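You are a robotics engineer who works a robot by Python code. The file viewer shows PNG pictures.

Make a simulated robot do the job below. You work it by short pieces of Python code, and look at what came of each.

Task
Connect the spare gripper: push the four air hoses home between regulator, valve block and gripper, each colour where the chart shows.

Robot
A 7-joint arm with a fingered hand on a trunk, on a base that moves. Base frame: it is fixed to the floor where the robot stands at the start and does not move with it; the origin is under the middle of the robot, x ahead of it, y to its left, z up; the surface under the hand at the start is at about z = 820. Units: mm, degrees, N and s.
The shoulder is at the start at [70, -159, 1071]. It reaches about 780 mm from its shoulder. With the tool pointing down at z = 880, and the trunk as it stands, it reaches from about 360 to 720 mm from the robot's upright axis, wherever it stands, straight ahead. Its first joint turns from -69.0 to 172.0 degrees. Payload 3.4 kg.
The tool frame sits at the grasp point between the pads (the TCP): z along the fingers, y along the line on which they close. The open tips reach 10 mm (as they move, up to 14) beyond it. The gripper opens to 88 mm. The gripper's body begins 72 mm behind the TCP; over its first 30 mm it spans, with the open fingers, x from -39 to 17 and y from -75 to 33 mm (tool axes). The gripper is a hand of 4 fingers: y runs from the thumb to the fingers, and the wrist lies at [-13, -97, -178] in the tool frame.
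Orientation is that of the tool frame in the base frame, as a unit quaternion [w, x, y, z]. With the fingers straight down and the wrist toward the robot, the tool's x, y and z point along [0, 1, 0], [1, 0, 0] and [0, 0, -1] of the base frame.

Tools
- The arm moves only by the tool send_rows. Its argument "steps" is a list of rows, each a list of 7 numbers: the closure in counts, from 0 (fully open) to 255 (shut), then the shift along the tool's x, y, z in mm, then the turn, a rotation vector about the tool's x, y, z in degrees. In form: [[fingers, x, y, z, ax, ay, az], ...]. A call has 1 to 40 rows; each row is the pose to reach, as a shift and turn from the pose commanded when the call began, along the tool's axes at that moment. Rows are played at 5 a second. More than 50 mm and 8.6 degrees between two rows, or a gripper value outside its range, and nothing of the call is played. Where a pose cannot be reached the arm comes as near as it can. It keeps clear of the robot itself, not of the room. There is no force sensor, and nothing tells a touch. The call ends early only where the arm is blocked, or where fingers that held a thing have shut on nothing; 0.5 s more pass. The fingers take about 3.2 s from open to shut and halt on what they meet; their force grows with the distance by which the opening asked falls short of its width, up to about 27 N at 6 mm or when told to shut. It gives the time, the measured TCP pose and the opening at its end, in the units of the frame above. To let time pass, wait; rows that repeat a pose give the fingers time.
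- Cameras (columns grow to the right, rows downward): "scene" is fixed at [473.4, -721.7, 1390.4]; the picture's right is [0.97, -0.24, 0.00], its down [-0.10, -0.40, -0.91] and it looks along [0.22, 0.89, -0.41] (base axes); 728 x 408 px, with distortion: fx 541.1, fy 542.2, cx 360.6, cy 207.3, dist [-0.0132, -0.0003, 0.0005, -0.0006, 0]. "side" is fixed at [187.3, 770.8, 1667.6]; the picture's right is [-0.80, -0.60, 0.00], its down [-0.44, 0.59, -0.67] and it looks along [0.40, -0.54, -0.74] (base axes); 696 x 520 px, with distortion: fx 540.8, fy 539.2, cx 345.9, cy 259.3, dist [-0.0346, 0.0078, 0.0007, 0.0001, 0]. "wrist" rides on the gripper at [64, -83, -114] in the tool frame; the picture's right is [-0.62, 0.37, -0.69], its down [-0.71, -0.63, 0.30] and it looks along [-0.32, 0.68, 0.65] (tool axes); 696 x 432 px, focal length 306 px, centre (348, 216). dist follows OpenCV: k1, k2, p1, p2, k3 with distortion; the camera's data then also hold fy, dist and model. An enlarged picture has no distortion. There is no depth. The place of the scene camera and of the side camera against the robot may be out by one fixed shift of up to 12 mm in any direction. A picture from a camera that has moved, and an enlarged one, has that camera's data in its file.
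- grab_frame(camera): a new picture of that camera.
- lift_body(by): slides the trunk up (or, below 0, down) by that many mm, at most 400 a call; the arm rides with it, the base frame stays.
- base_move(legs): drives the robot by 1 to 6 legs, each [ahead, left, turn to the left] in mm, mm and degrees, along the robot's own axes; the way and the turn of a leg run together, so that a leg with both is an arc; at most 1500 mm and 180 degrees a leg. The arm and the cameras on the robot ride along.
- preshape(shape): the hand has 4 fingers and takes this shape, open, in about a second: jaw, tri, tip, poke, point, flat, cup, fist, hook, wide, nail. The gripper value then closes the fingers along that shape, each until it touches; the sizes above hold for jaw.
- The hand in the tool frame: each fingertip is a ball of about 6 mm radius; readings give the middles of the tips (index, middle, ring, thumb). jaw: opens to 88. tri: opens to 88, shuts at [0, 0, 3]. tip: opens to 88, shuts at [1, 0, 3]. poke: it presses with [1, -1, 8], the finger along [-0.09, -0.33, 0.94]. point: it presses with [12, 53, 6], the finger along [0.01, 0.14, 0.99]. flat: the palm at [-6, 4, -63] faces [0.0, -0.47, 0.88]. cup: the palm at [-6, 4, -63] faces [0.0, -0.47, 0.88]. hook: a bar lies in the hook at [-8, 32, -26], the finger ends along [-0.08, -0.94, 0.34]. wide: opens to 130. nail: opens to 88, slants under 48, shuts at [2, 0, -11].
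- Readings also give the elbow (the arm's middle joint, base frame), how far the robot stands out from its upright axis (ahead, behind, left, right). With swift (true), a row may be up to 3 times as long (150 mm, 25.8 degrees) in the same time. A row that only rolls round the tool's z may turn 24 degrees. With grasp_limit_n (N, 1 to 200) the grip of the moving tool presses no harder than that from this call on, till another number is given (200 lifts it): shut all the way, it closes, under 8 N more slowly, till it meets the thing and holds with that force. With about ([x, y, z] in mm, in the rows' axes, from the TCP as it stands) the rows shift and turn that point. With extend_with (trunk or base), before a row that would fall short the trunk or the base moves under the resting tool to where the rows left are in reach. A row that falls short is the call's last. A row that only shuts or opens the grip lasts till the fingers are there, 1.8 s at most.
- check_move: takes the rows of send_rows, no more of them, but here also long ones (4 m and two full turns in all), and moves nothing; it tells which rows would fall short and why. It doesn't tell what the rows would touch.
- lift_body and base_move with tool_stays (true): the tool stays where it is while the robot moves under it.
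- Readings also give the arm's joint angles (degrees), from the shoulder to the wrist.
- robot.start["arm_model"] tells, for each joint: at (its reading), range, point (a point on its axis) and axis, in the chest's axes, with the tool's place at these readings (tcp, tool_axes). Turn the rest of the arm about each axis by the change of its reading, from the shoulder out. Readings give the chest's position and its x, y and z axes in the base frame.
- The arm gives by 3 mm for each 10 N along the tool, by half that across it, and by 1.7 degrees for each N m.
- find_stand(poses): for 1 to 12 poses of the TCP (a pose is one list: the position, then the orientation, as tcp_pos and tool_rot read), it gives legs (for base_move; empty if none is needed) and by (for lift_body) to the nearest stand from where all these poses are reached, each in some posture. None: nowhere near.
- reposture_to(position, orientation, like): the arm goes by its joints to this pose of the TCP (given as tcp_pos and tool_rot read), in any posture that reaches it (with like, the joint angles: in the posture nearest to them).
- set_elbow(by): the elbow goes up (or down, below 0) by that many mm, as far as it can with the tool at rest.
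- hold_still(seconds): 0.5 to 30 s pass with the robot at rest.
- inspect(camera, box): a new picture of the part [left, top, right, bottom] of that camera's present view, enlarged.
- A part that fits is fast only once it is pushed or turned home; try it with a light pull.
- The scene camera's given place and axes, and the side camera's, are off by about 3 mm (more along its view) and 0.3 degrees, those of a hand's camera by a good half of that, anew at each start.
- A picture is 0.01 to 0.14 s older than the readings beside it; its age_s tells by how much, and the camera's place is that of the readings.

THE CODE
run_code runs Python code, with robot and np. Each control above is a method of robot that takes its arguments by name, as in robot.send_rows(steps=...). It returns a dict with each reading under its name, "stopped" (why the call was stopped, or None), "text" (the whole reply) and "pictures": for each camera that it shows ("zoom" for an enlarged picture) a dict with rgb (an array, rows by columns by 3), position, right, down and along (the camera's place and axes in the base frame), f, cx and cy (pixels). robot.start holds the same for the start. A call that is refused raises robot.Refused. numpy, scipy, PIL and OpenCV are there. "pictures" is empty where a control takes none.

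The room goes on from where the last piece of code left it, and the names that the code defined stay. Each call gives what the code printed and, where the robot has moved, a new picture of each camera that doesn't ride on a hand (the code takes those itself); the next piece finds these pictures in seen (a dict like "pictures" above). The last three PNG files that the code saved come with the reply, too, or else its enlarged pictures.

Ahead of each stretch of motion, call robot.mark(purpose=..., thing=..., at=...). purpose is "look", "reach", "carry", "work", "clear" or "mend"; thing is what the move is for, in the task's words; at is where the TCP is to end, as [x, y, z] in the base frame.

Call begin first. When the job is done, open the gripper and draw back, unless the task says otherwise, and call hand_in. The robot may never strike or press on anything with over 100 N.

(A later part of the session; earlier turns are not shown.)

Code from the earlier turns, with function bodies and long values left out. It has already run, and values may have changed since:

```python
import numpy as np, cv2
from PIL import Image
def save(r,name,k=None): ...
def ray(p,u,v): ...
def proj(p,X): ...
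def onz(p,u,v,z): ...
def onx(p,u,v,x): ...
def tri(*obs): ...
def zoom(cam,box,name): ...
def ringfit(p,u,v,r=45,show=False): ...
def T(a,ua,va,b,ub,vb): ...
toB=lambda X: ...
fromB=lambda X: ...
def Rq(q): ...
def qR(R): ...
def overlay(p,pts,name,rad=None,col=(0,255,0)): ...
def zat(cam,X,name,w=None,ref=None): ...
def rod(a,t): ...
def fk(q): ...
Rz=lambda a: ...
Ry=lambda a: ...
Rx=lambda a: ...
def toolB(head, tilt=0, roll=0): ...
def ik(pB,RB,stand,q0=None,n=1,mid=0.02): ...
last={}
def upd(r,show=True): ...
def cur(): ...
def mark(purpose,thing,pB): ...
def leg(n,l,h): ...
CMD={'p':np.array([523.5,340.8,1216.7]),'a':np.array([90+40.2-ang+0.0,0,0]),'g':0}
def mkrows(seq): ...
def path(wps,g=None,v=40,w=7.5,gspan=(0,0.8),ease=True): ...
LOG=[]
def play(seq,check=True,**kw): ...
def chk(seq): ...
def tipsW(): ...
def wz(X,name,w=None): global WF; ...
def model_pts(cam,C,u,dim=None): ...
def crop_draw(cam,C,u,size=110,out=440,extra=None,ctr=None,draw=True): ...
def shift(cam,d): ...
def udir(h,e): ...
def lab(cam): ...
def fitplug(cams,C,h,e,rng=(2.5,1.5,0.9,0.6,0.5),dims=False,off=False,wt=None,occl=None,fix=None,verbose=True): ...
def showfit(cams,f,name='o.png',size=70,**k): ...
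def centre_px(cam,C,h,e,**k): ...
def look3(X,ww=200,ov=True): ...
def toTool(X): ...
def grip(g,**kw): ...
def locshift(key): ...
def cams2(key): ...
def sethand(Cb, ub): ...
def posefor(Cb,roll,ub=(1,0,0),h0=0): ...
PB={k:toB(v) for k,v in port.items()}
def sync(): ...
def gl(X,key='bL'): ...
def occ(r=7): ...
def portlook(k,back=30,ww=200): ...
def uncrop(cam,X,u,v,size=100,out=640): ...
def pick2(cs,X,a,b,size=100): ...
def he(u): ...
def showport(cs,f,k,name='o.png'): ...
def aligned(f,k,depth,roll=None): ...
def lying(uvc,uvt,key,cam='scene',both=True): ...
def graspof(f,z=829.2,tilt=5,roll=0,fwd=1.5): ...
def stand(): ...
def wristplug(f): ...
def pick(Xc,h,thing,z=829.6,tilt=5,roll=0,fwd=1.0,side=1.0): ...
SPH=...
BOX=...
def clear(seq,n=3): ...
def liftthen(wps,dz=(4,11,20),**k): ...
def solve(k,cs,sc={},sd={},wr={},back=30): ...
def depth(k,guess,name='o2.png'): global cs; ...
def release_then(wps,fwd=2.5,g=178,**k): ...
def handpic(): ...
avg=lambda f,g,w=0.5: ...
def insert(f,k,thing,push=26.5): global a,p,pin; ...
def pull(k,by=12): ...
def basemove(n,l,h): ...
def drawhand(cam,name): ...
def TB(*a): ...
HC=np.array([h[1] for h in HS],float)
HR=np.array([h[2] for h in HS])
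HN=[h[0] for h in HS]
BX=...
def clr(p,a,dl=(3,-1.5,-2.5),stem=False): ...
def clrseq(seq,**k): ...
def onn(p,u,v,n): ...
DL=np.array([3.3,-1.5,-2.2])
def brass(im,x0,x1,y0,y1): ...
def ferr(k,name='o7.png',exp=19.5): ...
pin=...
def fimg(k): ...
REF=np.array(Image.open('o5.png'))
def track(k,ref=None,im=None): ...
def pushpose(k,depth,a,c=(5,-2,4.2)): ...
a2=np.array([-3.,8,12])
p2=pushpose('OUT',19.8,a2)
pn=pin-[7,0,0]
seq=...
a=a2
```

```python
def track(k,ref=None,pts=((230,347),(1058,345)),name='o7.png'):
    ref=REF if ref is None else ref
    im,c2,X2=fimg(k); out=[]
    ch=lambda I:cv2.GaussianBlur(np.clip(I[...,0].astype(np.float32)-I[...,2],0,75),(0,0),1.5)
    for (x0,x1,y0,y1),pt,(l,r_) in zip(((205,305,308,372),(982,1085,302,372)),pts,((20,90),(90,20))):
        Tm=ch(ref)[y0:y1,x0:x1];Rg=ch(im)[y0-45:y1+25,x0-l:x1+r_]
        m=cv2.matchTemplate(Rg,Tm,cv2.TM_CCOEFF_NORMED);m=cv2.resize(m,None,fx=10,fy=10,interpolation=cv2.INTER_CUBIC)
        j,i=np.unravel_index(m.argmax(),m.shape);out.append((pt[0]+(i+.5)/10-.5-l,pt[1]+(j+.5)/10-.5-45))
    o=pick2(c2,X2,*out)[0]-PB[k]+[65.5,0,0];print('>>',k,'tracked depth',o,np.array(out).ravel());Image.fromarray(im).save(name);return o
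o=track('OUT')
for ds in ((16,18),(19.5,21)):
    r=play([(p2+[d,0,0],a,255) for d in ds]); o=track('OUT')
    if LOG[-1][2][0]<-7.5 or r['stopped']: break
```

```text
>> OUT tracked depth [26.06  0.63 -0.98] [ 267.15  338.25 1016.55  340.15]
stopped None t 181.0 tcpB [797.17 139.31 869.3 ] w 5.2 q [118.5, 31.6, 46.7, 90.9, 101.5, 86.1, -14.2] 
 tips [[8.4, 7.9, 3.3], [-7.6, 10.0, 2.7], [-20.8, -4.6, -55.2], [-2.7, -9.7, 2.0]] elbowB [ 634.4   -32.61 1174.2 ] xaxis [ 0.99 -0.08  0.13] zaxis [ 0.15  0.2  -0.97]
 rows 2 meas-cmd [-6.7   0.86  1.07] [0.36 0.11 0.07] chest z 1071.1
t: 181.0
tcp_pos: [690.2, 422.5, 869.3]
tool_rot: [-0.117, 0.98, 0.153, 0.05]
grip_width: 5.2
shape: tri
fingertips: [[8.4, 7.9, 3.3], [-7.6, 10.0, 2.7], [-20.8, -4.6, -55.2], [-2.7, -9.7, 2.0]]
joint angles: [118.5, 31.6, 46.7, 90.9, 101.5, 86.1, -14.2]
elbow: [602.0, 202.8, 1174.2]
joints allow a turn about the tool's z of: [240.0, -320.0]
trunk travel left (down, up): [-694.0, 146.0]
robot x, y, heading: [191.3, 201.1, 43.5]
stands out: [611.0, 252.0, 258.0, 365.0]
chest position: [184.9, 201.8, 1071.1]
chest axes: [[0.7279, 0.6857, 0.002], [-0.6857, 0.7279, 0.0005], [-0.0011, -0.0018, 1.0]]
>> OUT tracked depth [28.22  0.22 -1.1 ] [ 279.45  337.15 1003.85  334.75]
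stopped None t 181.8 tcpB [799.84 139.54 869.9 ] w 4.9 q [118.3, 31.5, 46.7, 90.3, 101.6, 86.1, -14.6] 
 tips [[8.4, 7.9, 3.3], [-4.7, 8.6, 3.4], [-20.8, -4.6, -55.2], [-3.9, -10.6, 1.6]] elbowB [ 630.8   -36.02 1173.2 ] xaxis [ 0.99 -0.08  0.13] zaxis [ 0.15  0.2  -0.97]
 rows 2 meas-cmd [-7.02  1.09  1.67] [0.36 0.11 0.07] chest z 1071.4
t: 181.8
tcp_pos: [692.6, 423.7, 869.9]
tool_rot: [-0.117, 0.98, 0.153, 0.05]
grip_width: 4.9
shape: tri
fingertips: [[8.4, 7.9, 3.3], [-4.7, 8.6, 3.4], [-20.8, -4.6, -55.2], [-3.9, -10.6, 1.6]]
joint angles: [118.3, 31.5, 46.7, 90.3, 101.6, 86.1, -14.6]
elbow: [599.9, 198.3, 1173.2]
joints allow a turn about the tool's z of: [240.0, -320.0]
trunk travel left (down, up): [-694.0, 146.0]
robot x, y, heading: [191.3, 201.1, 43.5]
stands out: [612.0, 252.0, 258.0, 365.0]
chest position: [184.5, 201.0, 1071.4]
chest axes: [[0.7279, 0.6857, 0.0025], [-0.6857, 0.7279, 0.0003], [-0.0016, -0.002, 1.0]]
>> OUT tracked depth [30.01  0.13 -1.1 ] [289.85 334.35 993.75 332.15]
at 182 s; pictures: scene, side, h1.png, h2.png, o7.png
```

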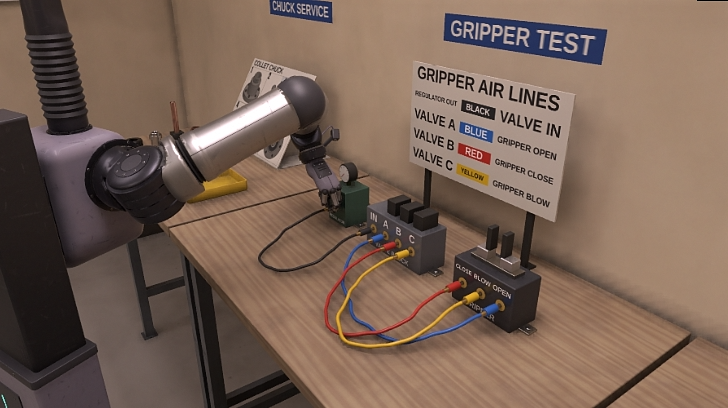

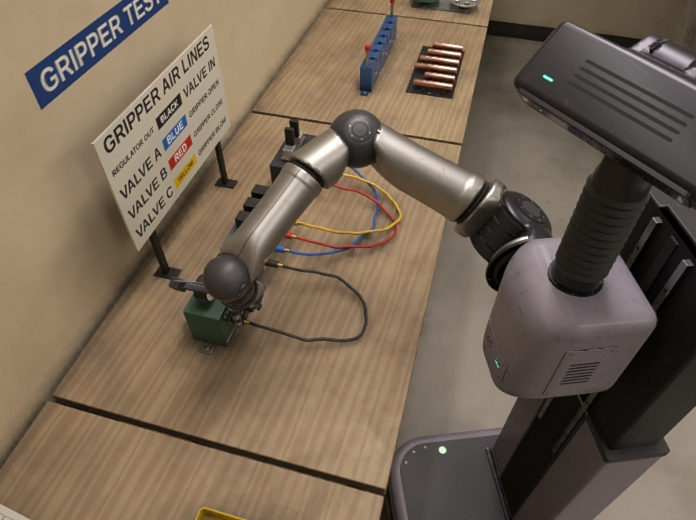

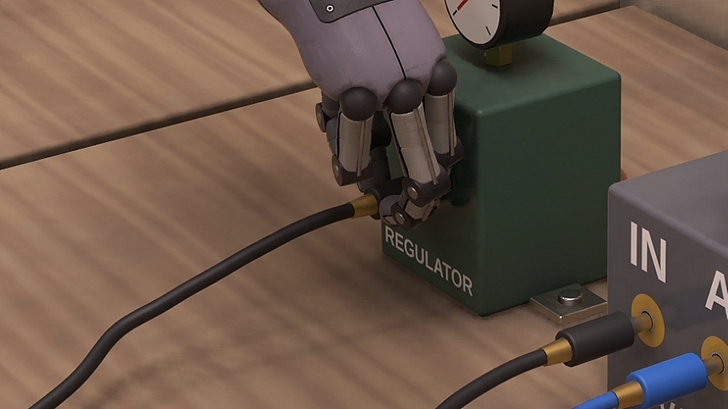

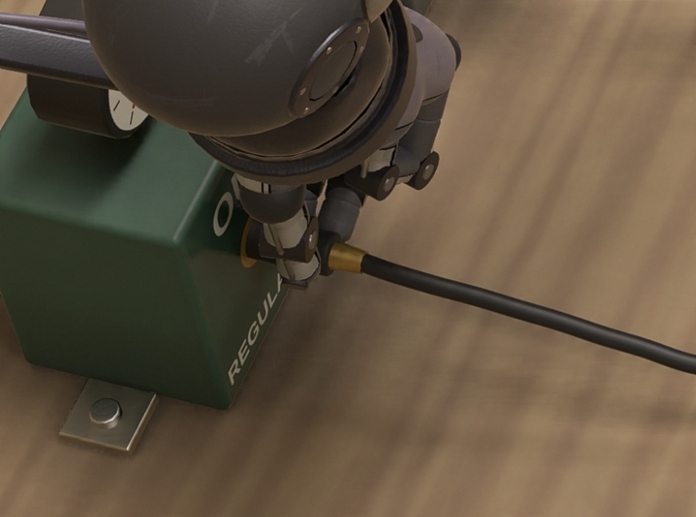

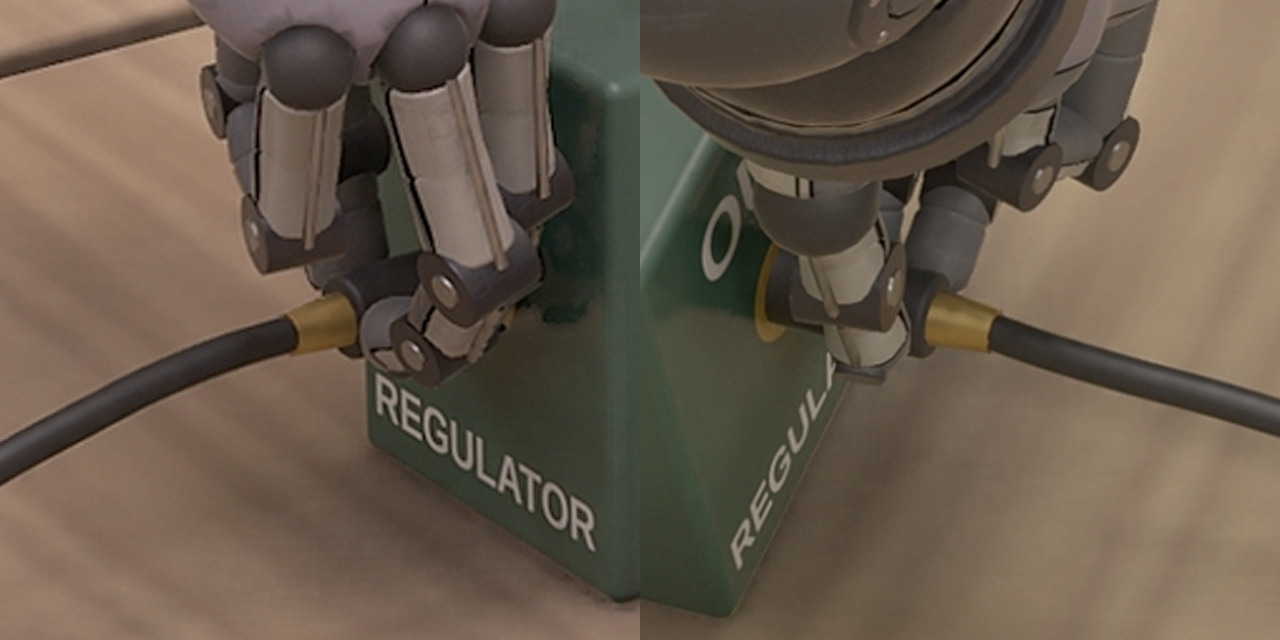

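```python
r=play([(p2+[23,0,0],a,255)]); o=track('OUT')
r=play([(p2+[d,0,0],a,255) for d in (19,15,12,10,8.5)],grasp_limit_n=10); o=track('OUT')
```

```text
stopped None t 182.6 tcpB [802.46 139.37 870.6 ] w 5.4 q [118.1, 31.3, 46.7, 89.6, 101.6, 86.2, -15.2] 
 tips [[7.2, 8.0, 4.5], [-8.9, 10.4, 3.3], [-20.8, -4.6, -55.2], [-4.6, -9.9, 1.9]] elbowB [ 635.86  -33.83 1172.2 ] xaxis [ 0.99 -0.08  0.13] zaxis [ 0.14  0.21 -0.97]
 rows 1 meas-cmd [-6.4   0.92  2.37] [0.51 0.29 0.21] chest z 1071.5
t: 182.6
tcp_pos: [695.1, 424.5, 870.6]
tool_rot: [-0.118, 0.98, 0.154, 0.048]
grip_width: 5.4
shape: tri
fingertips: [[7.2, 8.0, 4.5], [-8.9, 10.4, 3.3], [-20.8, -4.6, -55.2], [-4.6, -9.9, 1.9]]
joint angles: [118.1, 31.3, 46.7, 89.6, 101.6, 86.2, -15.2]
elbow: [603.8, 202.2, 1172.2]
joints allow a turn about the tool's z of: [240.0, -320.0]
trunk travel left (down, up): [-694.0, 146.0]
robot x, y, heading: [191.3, 201.1, 43.5]
stands out: [614.0, 252.0, 258.0, 364.0]
chest position: [184.5, 201.0, 1071.5]
chest axes: [[0.7279, 0.6857, 0.0025], [-0.6857, 0.7279, 0.0003], [-0.0016, -0.0019, 1.0]]
>> OUT tracked depth [29.99  0.36 -0.97] [288.55 333.35 992.85 332.55]
stopped None t 184.2 tcpB [798.19 139.44 870.5 ] w 6.9 q [119.2, 31.9, 46.6, 92.5, 101.0, 86.0, -12.8] 
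 tips [[7.8, 8.9, 4.3], [-7.8, 9.8, 3.4], [-20.8, -4.6, -55.2], [-2.1, -12.7, 2.1]] elbowB [ 631.42  -37.99 1177.  ] xaxis [ 0.99 -0.08  0.14] zaxis [ 0.16  0.21 -0.97]
 rows 5 meas-cmd [3.82 0.99 2.27] [ 0.46 -0.52  0.14] chest z 1071.1
>> OUT tracked depth [29.88  0.87 -0.99] [286.35 332.45 992.35 335.45]
at 184 s; pictures: scene, side, h1.png, h2.png, o7.png
```

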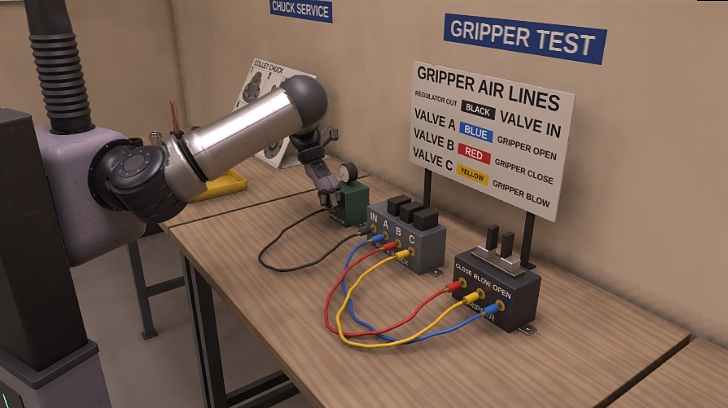

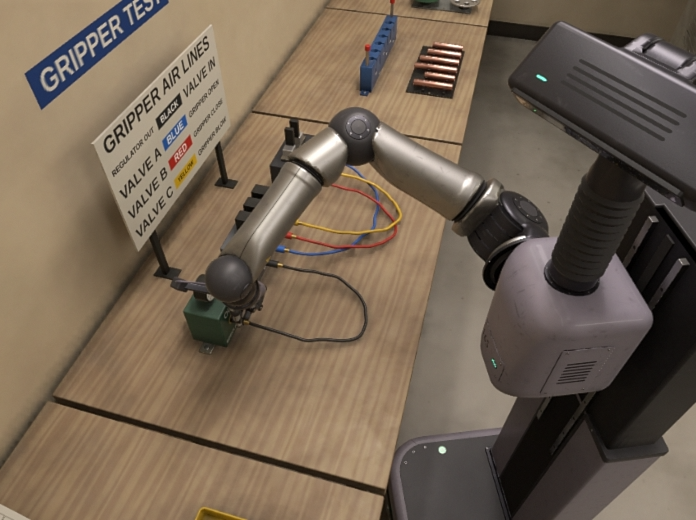

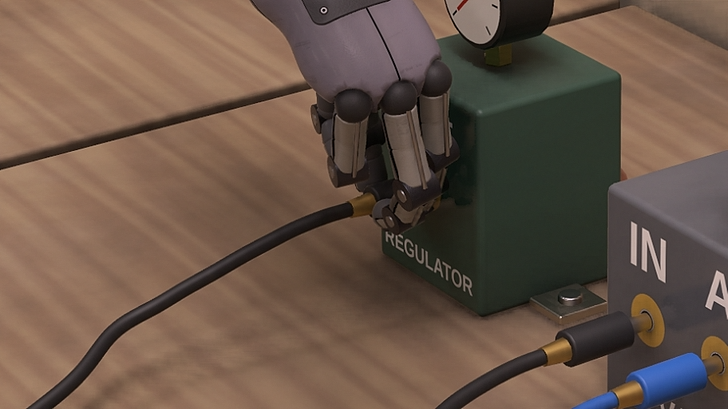

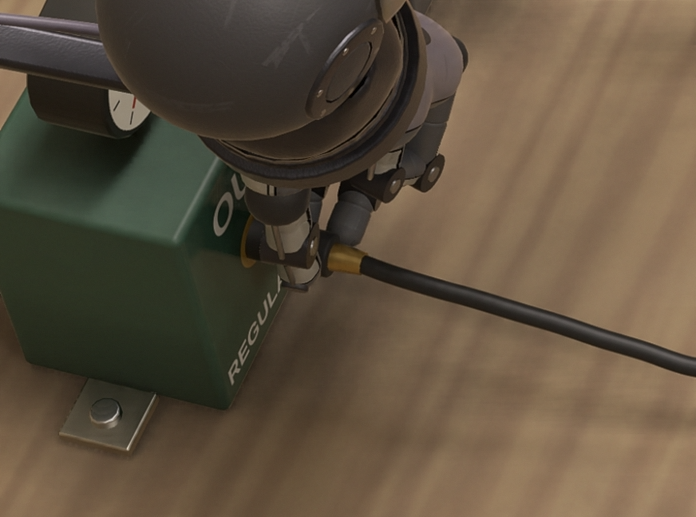

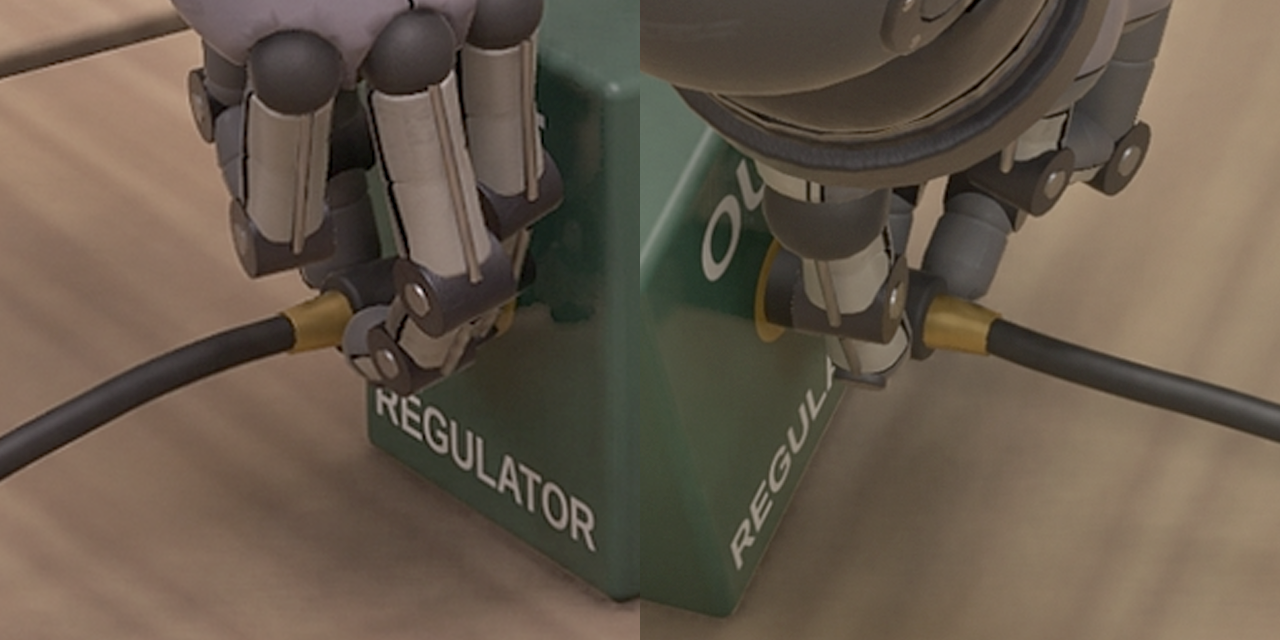

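```python
import inspect as _i
print(HN); print(np.c_[HC,HR]); print(BX); print(BOX); print([(n,c,r) for n,c,r in SPH])
print(last['text'])
print(stand())
r=robot.grab_frame(camera='scene'); Image.fromarray(r['pictures']['scene']['rgb']).resize((1456,816)).save('a1.png')
r=robot.grab_frame(camera='side'); Image.fromarray(r['pictures']['side']['rgb']).resize((1392,1040)).save('a2.png')
cs=portlook('A')
```

```text
['cam', 'brk', 'brk', 'brk', 'brk', 'brk', 'brk', 'cable', 'cable', 'flange', 'flange', 'flange', 'flange', 'flange', 'flange', 'flange', 'flange', 'flange', 'flange', 'flange', 'flange', 'flange', 'flange', 'link', 'wrist', 'palm', 'palm', 'palm', 'mcp', 'mcp', 'mcp', 'thumb', 'thumb', 'thumb', 'thumb', 'pip', 'pip', 'dip', 'dip', 'ring']
[[  68.    -92.   -122.     17.  ]
 [  58.    -90.   -121.      7.5 ]
 [  50.    -84.6  -121.4     7.5 ]
 [  42.    -79.2  -121.8     7.5 ]
 [  34.    -73.8  -122.2     7.5 ]
 [  26.    -68.4  -122.6     7.5 ]
 [  18.    -63.   -123.      7.5 ]
 [  66.   -104.   -140.      3.  ]
 [  42.    -96.   -148.      3.  ]
 [   9.    -55.   -122.     15.  ]
 [   6.48  -46.82 -128.13   15.  ]
 [  -0.5   -40.52 -132.86   15.  ]
 [ -10.35  -37.53 -135.1    15.  ]
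 [ -20.8   -38.54 -134.34   15.  ]
 [ -29.47  -43.33 -130.75   15.  ]
 [ -34.36  -50.79 -125.16   15.  ]
 [ -34.36  -59.21 -118.84   15.  ]
 [ -29.47  -66.67 -113.25   15.  ]
 [ -20.8   -71.46 -109.66   15.  ]
 [ -10.35  -72.47 -108.9    15.  ]
 [  -0.5   -69.48 -111.14   15.  ]
 [   6.48  -63.18 -115.87   15.  ]
 [   9.    -55.   -122.     15.  ]
 [ -13.    -76.   -150.     35.  ]
 [ -13.    -97.   -178.     35.  ]
 [ -10.    -30.   -104.     22.  ]
 [   2.      0.    -88.     16.  ]
 [ -22.      0.    -88.     16.  ]
 [  10.     20.    -72.     10.  ]
 [ -29.     19.    -70.     10.  ]
 [ -10.     23.    -72.     10.  ]
 [   2.    -40.    -72.     15.  ]
 [   0.    -36.    -42.     10.  ]
 [   0.    -28.    -15.      9.  ]
 [   0.    -20.      3.      7.  ]
 [   9.     41.    -38.      9.  ]
 [  -9.     46.    -38.      9.  ]
 [   8.     31.    -12.      9.  ]
 [  -8.     33.    -12.      9.  ]
 [ -27.     24.    -33.      9.  ]]
{'reg': ([811, 106, 822], [881, 179, 912]), 'valve': ([811, -156, 822], [881, 22, 912]), 'sol': ([823, -146, 912], [869, -30, 944]), 'sign': ([998, -318, 952], [1004, 102.5, 1193]), 'post': ([1002, 34, 822], [1016, 50, 952])}
{'reg': ([814, 105, 820], [884, 179, 910]), 'gauge': ([832, 118, 910], [862, 166, 970]), 'valve': ([815, -157, 820], [885, 21, 910]), 'sol': ([826, -147, 910], [872, -30, 943]), 'gblock': ([817, -386, 820], [887, -248, 909]), 'jaws': ([836, -356, 909], [866, -276, 942]), 'gfing': ([841, -341, 942], [861, -291, 981]), 'sign': ([1001, -318, 948], [1013, 101, 1192]), 'post1': ([998, 34, 820], [1014, 50, 950]), 'post2': ([998, -266, 820], [1014, -250, 950])}
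[('cam', [67.5, -90.5, -121], 17), ('brk', [45, -85, -135], 10), ('flange', [-13, -68, -140], 42), ('wrist', [-13, -97, -178], 45), ('palm', [-10, -35, -110], 28), ('palm2', [-10, 0, -92], 26), ('mcpi', [10, 22, -72], 10), ('mcpr', [-29, 20, -70], 10), ('thumb', [3, -38, -72], 16), ('pipi', [9, 36, -35], 8), ('pipm', [-9, 42, -35], 8)]
t: 184.2
tcp_pos: [691.1, 423.0, 870.5]
tool_rot: [-0.119, 0.979, 0.154, 0.055]
grip_width: 6.9
shape: tri
fingertips: [[7.8, 8.9, 4.3], [-7.8, 9.8, 3.4], [-20.8, -4.6, -55.2], [-2.1, -12.7, 2.1]]
joint angles: [119.2, 31.9, 46.6, 92.5, 101.0, 86.0, -12.8]
elbow: [601.2, 196.7, 1177.0]
joints allow a turn about the tool's z of: [240.0, -320.0]
trunk travel left (down, up): [-694.0, 146.0]
robot x, y, heading: [191.5, 201.2, 43.5]
stands out: [609.0, 252.0, 258.0, 368.0]
chest position: [188.9, 201.8, 1071.1]
chest axes: [[0.7279, 0.6857, -0.0013], [-0.6857, 0.7279, 0.0019], [0.0022, -0.0005, 1.0]]
(np.float64(252.0373610296566), np.float64(116.7512682809337), np.float64(21.940024418889678), 1071.1)
at 184 s; pictures: h2.png, w1.png, o.png
```

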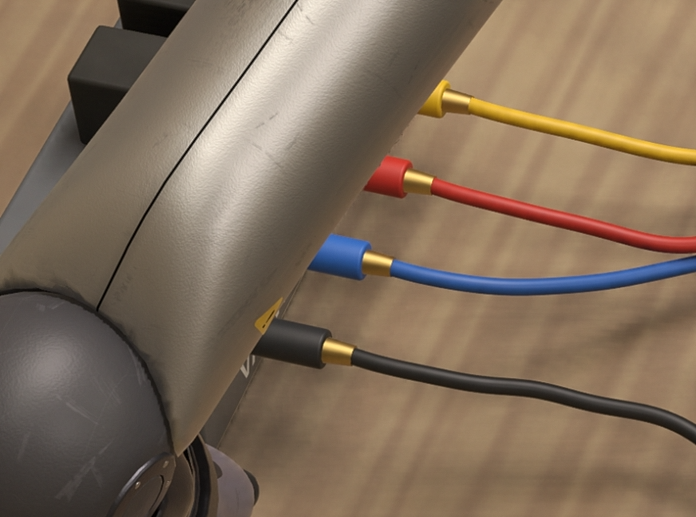

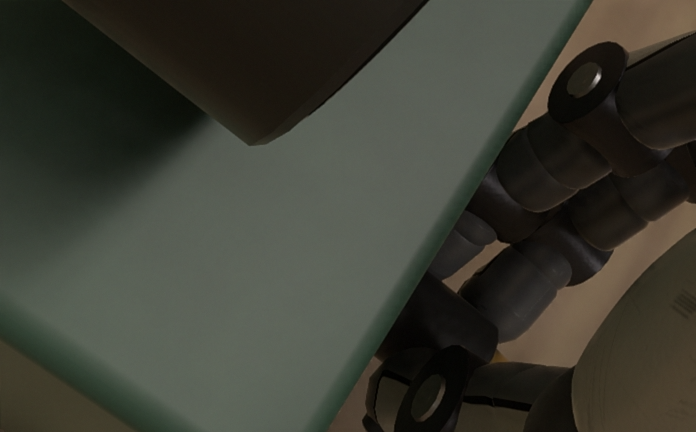

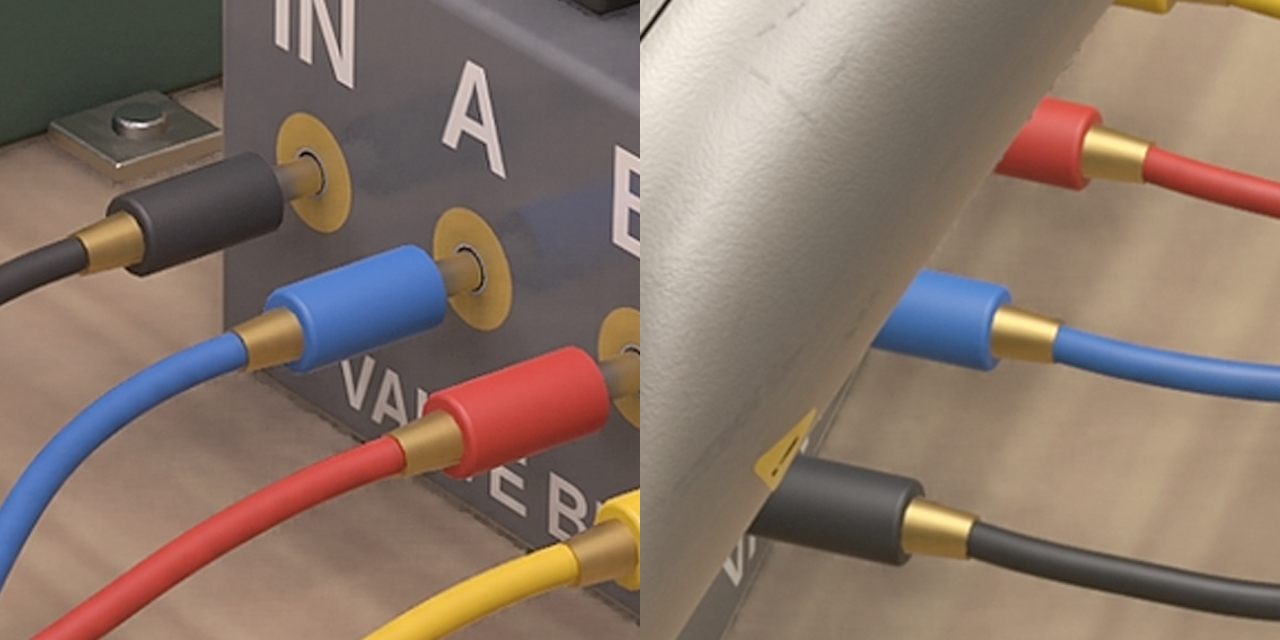

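```python
import os
r=robot.grab_frame(camera='scene'); Image.fromarray(r['pictures']['scene']['rgb']).resize((1456,816)).save('a1.png')
r=robot.grab_frame(camera='side'); Image.fromarray(r['pictures']['side']['rgb']).resize((1392,1040)).save('a2.png')
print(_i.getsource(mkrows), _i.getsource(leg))
for p,a,e,er in LOG[-8:]: print(p,a,e,er)
for k in ['IN','A','B','C']:
  for a in ([-3,8,12],[-3,8,6],[0,8,6],[0,12,6],[0,12,10],[0,10,8]):
    p=pushpose(k,30,a)
    print(k,a,p,clr(p+[3,0,0],a)[:2])
```

```text
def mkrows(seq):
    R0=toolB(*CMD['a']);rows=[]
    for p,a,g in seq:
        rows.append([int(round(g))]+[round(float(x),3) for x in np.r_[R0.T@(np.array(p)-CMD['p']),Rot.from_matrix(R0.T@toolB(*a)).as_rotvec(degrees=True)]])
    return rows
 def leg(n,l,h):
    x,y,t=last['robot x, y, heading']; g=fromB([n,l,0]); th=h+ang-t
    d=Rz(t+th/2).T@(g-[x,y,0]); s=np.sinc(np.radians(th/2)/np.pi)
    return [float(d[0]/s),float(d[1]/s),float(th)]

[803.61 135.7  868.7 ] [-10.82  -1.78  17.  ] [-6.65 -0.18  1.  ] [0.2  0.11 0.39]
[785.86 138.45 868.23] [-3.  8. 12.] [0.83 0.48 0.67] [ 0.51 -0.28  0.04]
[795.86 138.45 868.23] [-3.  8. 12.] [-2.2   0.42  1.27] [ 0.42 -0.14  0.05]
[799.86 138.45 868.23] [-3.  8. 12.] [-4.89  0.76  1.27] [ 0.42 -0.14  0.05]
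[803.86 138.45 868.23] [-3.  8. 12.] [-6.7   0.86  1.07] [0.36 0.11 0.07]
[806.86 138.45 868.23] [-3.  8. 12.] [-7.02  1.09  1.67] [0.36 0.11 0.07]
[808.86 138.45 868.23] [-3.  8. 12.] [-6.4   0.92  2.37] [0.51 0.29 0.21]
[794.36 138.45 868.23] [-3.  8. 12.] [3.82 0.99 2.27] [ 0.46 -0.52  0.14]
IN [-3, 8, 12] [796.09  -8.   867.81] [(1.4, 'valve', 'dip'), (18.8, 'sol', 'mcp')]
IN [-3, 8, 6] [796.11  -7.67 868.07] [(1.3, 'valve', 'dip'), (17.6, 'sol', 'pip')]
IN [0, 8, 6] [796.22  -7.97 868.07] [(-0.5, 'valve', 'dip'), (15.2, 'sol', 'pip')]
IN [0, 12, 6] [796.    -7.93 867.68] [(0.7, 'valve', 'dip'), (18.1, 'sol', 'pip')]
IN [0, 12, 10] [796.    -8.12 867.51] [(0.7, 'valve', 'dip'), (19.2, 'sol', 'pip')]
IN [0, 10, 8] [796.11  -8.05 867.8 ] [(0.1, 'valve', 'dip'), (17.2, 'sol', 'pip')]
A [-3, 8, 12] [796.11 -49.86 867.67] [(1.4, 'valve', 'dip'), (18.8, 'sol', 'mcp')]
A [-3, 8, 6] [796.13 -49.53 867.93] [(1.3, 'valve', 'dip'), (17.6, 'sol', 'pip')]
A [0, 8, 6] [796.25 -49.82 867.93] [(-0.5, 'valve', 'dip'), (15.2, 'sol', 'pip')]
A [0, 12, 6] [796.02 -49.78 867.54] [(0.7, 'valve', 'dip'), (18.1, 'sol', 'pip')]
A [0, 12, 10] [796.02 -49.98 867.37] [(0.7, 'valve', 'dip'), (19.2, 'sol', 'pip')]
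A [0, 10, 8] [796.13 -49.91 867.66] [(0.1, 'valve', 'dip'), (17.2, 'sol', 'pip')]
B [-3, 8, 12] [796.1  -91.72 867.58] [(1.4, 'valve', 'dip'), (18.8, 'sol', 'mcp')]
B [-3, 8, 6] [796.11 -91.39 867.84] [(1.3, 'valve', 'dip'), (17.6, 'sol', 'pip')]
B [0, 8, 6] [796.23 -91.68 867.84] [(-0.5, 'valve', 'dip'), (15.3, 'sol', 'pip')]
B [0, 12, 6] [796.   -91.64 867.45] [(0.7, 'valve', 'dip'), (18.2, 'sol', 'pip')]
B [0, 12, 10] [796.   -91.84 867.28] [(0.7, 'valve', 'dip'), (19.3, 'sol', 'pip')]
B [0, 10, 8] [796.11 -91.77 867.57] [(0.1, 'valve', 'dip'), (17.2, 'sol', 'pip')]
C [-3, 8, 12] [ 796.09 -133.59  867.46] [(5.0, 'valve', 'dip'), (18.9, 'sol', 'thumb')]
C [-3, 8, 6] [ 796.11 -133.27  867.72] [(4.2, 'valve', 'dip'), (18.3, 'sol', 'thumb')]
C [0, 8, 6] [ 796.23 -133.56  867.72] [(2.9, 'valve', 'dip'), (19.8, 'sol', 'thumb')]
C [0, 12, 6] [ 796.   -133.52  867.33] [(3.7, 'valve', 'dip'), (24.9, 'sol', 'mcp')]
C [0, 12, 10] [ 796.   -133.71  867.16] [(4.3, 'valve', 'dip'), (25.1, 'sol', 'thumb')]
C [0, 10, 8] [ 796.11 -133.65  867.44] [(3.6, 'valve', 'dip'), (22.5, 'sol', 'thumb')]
at 184 s; pictures: a1.png, a2.png
```

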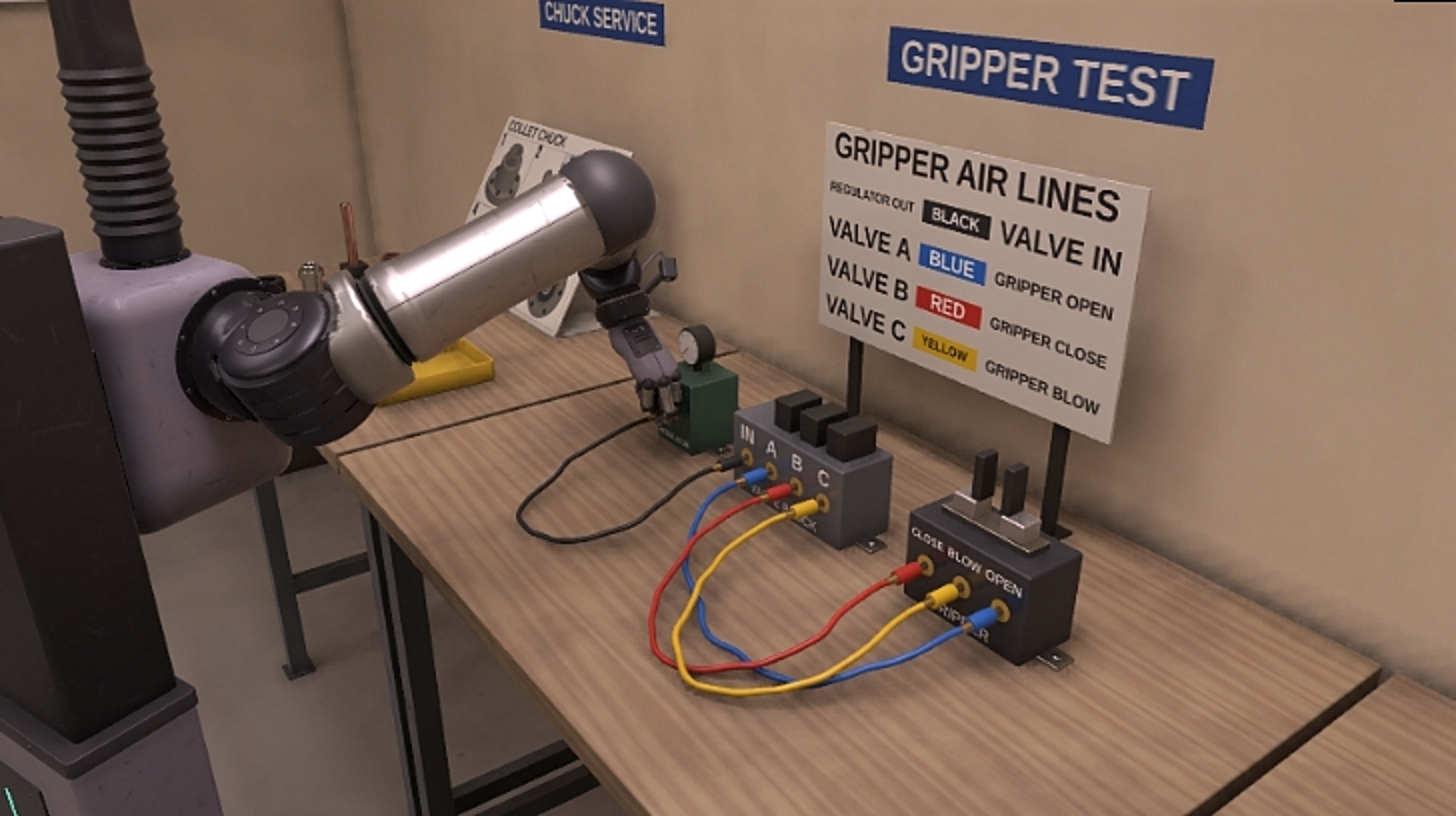

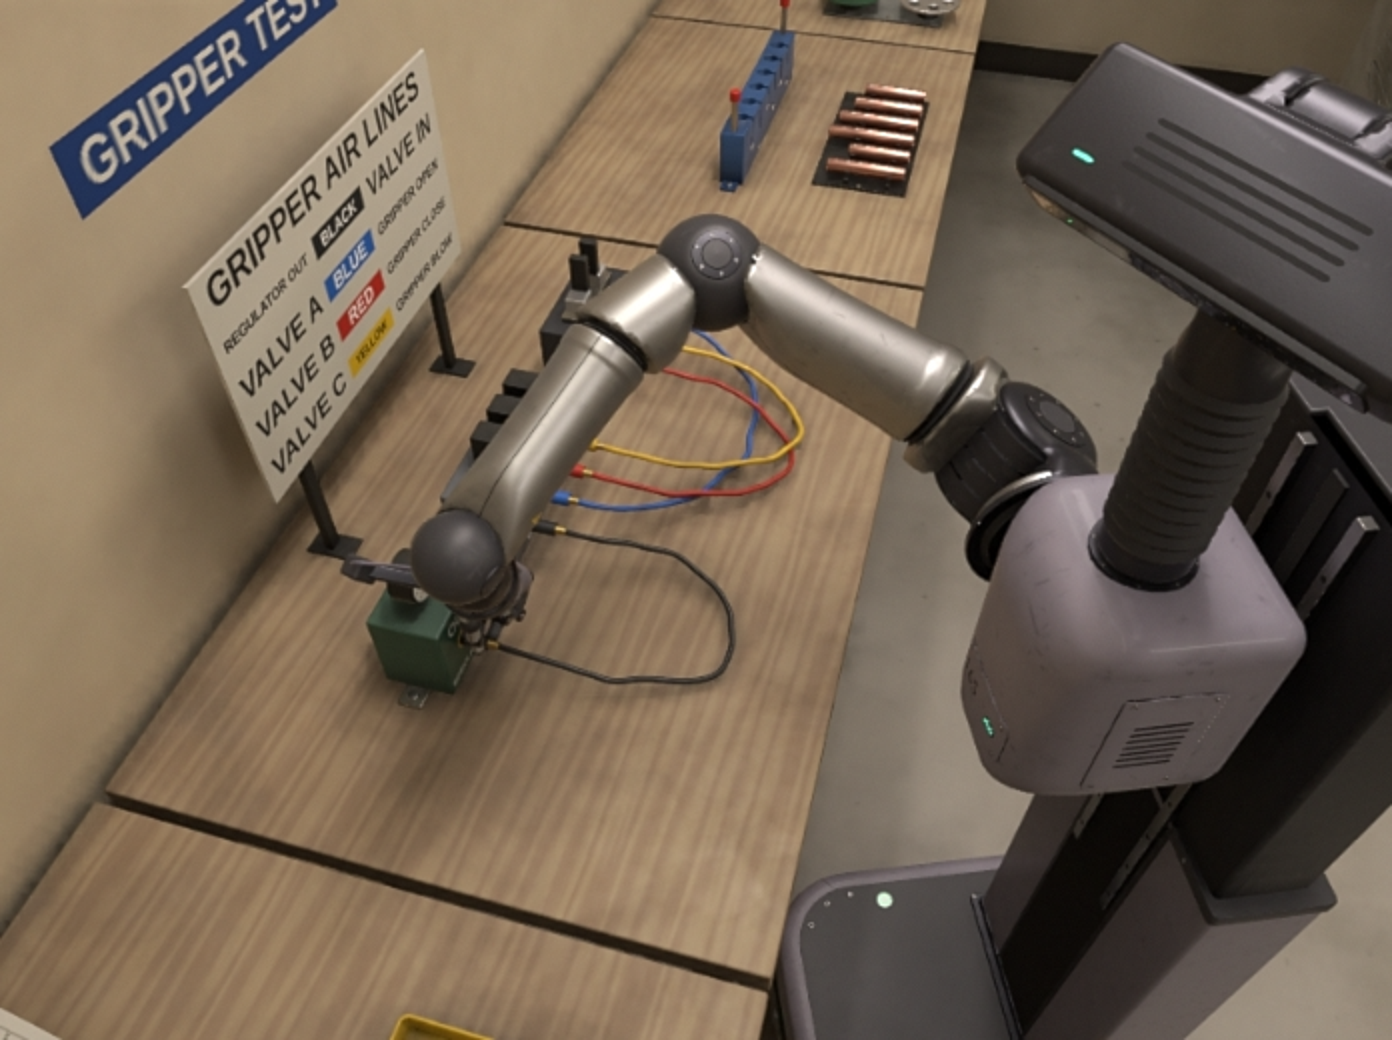

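```python
print([(j['range']) for j in robot.start['arm_model']['joints']] if 'joints' in robot.start['arm_model'] else robot.start['arm_model'])
KS=['IN','A','B','C','CLOSE','BLOW','OPEN']
for roll in (-6,0,4):
    a=[-3,8,roll]; s=[(CMD['p']+[0,0,30],CMD['a'],190)]
    for k in KS:
        p=pushpose(k,19,a); s+=[(p+[0,0,28],a,190),(p,a,190),(p+[22,0,0],a,190),(p+[10,0,28],a,190)]
    print(roll); chk(s); clear(s)
```

```text
{'at': [142.42, -12.68, 90.98, 55.02, 103.77, 96.57, -111.36], 'range': [[-66.0, 170.0], [-23.0, 147.0], [-147.0, 147.0], [2.0, 144.0], [-164.0, 164.0], [-115.0, 115.0], [-172.0, 172.0]], 'point': [[69.6, -92.1, 0.3], [69.6, -158.7, 0.3], [119.5, -140.3, 65.2], [231.7, -69.5, 212.0], [268.7, 6.2, 261.7], [312.4, 190.1, 323.2], [345.5, 190.1, 279.2]], 'axis': [[0.0, -1.0, 0.0001], [0.7927, 0.0, -0.6096], [0.5947, 0.2195, 0.7734], [-0.7903, -0.0167, 0.6125], [0.2202, 0.9251, 0.3093], [-0.7435, 0.3645, -0.5607], [0.6021, 0.0, -0.7984]], 'slides': [False, False, False, False, False, False, False], 'tcp': [409.4, 202.7, 145.4], 'tool_axes': [[0.0002, 1.0, 0.0001], [1.0, -0.0002, 0.0004], [0.0004, 0.0001, -1.0]]}
-6
29 every row is in reach
fingertips at the last pose, as now bent (base frame): [[883.0, -51.0, 891.0], [870.0, -57.0, 890.0], [842.0, -45.0, 944.0], [867.0, -34.0, 889.0]]
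[(('pipi', 'valve'), (-2.5, 11)), (('pipi', 'gblock'), (-0.5, 23)), (('thumb', 'sol'), (7.5, 11))]
0
29 every row is in reach
fingertips at the last pose, as now bent (base frame): [[884.0, -51.0, 890.0], [870.0, -57.0, 889.0], [844.0, -51.0, 944.0], [867.0, -34.0, 890.0]]
[(('pipi', 'valve'), (-2.3, 7)), (('pipi', 'gblock'), (-0.3, 19)), (('cam', 'gfing'), (5.3, 27))]
4
29 every row is in reach
fingertips at the last pose, as now bent (base frame): [[883.0, -51.0, 889.0], [870.0, -57.0, 888.0], [845.0, -54.0, 944.0], [867.0, -34.0, 891.0]]
[(('pipi', 'valve'), (-2.2, 7)), (('pipi', 'gblock'), (-0.2, 19)), (('cam', 'gfing'), (5.6, 27))]
at 184 s; pictures: scene, side
```

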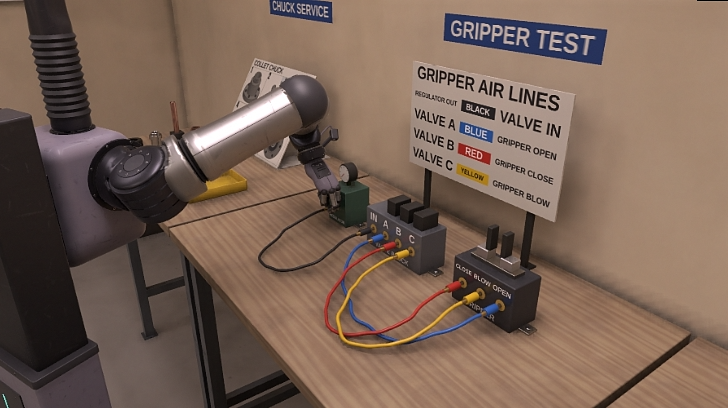

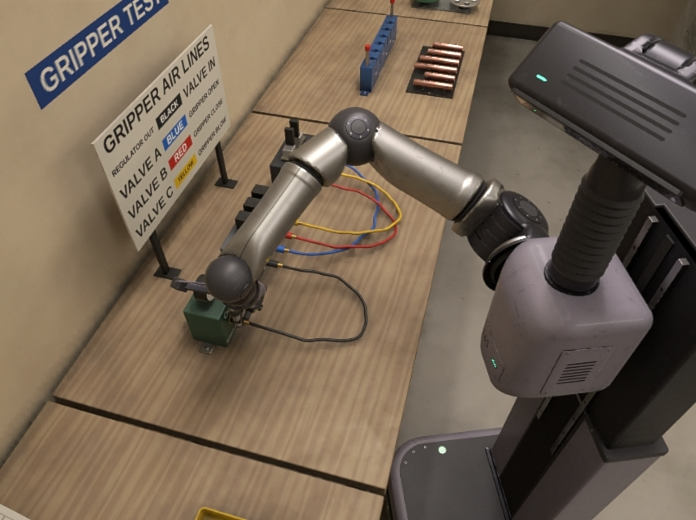

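```python
def hop(k,a1,d0=19,fwd=3.0,g=190,h=27,side=1.5):
    sv=dict(CMD);a=sv['a'];pn=sv['p']+[fwd,0,0];up=-toolB(*a)[:,2];a1=np.array(a1,float);up1=-toolB(*a1)[:,2]
    s=[(pn,a,g),(pn+[0,.3,0]+up*0.3,a,g),(pn+[0,1,0]+up*2,a,g)]
    CMD.update(p=s[-1][0],g=g)
    p1=pushpose(k,d0,a1)+[0,side,0]
    A=pn+up*(h-5)+[-2,side,0];Bq=p1+up1*(h-5)
    M=(A+Bq)/2+[0,0,7]
    s+=path([(A,a),(M,(a+a1)/2),(Bq,a1),(p1,a1)],g=g,v=np.clip(abs(p1[1]-pn[1])/4,16,34));CMD.update(sv);return s
DL=np.array([3.8,-1.3,-2.0])
aN=np.array([-3.,8,2])
s=hop('IN',aN,19,fwd=3.5)
for x in s: print(x)
clrseq(s)
print(track('IN'))
```

```text
(array([797.86, 138.45, 868.23]), array([-3.,  8., 12.]), 190)
(array([797.82, 138.69, 868.52]), array([-3.,  8., 12.]), 190)
(array([797.56, 139.05, 870.17]), array([-3.,  8., 12.]), 190)
(array([794.83, 138.1 , 881.46]), array([-3.,  8., 12.]), np.float64(190.0))
(array([790.51, 121.92, 893.43]), array([-3.  ,  8.  , 11.23]), np.float64(190.0))
(array([788.98,  92.92, 896.09]), array([-3.  ,  8.  ,  9.09]), np.float64(190.0))
(array([787.49,  63.8 , 896.87]), array([-3.  ,  8.  ,  6.94]), np.float64(190.0))
(array([785.43,  34.71, 896.16]), array([-3.  ,  8.  ,  4.89]), np.float64(190.0))
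(array([783.38,   5.7 , 893.9 ]), array([-3.  ,  8.  ,  2.85]), np.float64(190.0))
(array([783.86,  -6.22, 879.96]), array([-3.,  8.,  2.]), np.float64(190.0))
(array([785.62,  -5.74, 868.43]), array([-3.,  8.,  2.]), np.float64(190.0))
[((2.6, 'reg', 'dip'), 0), ((2.7, 'reg', 'dip'), 1), ((2.9, 'reg', 'dip'), 2), ((5.7, 'reg', 'dip'), 3)]
>> IN tracked depth [18.84 -0.15 -0.95] [ 233.75  353.55 1062.15  344.55]
[18.84 -0.15 -0.95]
at 184 s; pictures: h1.png, h2.png, o7.png
```

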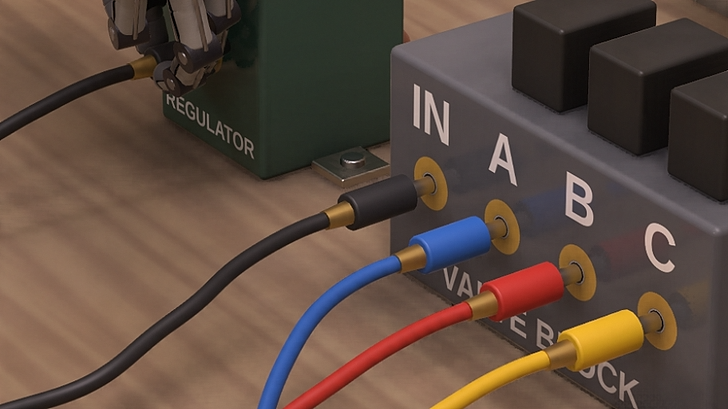

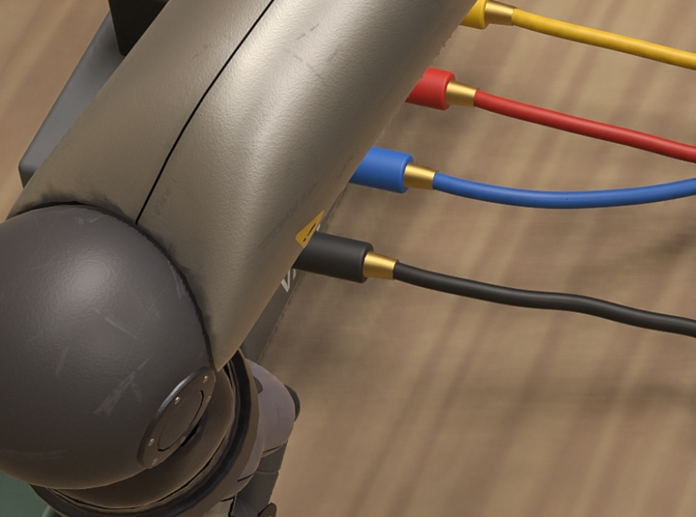

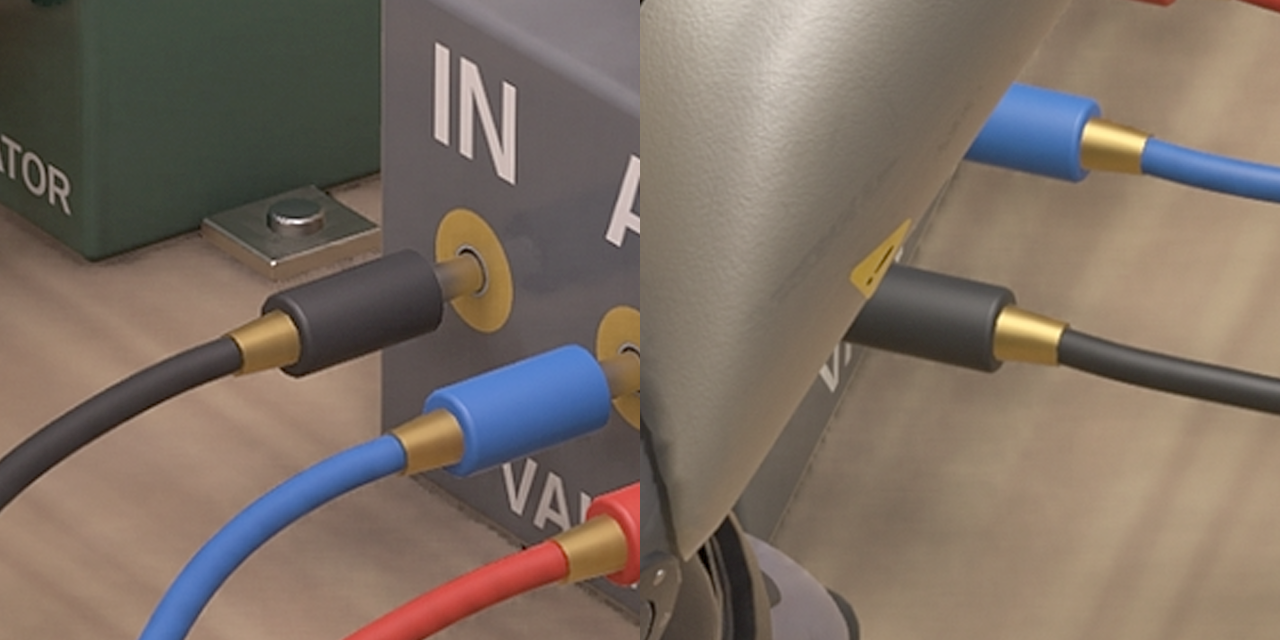

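```python
NAME={'OUT':'black hose at regulator OUT','IN':'black hose at valve IN','A':'blue hose at valve A','B':'red hose at valve B','C':'yellow hose at valve C','CLOSE':'red hose at gripper CLOSE','BLOW':'yellow hose at gripper BLOW','OPEN':'blue hose at gripper OPEN'}
def letgo(k,fwd,g=190):
    pn=CMD['p']+[fwd,0,0];a=CMD['a'];mark('clear',NAME[k],pn)
    return play([(pn,a,255),(pn,a,g)])
def hop(k,a1,d0=19,g=190,h=27,side=1.5,top=7):
    a=CMD['a'];pn=CMD['p'];up=-toolB(*a)[:,2];a1=np.array(a1,float);up1=-toolB(*a1)[:,2]
    p1=pushpose(k,d0,a1)+[0,side,0]
    A=pn+up*(h-5)+[-2,side,0];Bq=p1+up1*(h-5)
    M=(A+Bq)/2+[0,0,top]
    return path([(A,a),(M,(a+a1)/2),(Bq,a1),(p1,a1)],g=g,v=np.clip(abs(p1[1]-pn[1])/5,16,30))
letgo('OUT',3.5)
s=hop('IN',aN,18.8); clrseq(s)
mark('reach',NAME['IN'],s[-1][0]); r=play(s); print(r['fingertips'],r['joint angles'])
track('OUT',name='o8.png'); track('IN'); handpic();
```

```text
stopped None t 185.5 tcpB [799.13 140.47 868.2 ] w 22.8 q [118.9, 31.8, 46.6, 91.9, 101.2, 85.9, -13.4] 
 tips [[7.5, 18.0, 3.0], [-7.2, 18.5, 3.1], [-20.6, -6.2, -48.9], [-0.7, -18.0, 2.1]] elbowB [ 632.01  -37.58 1177.3 ] xaxis [ 0.99 -0.08  0.14] zaxis [ 0.15  0.21 -0.97]
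 rows 2 meas-cmd [ 1.27  2.02 -0.03] [ 0.5  -0.31  0.28] chest z 1072.0
[((4.9, 'reg', 'dip'), 0), ((11.8, 'reg', 'dip'), 1), ((13.9, 'valve', 'dip'), 4), ((15.0, 'valve', 'dip'), 8)]
stopped None t 187.8 tcpB [786.26  -5.3  868.5 ] w 22.8 q [129.2, 49.8, 34.3, 105.8, 88.5, 91.4, -18.4] 
 tips [[6.9, 17.0, 3.4], [-7.2, 18.5, 3.1], [-21.7, -5.3, -46.6], [-0.7, -18.0, 2.1]] elbowB [ 599.53 -129.04 1173.8 ] xaxis [ 0.99 -0.06  0.14] zaxis [ 0.15  0.04 -0.99]
 rows 9 meas-cmd [0.84 0.44 0.07] [ 0.58 -0.36 -0.03] chest z 1071.3
[[6.9, 17.0, 3.4], [-7.2, 18.5, 3.1], [-21.7, -5.3, -46.6], [-0.7, -18.0, 2.1]] [129.2, 49.8, 34.3, 105.8, 88.5, 91.4, -18.4]
>> OUT tracked depth [29.99  0.61 -0.78] [287.85 331.55 992.25 333.25]
>> IN tracked depth [18.82 -0.05 -1.04] [ 233.55  353.65 1062.35  345.65]
at 188 s; pictures: scene, side, h2.png, o7.png, w1.png
```

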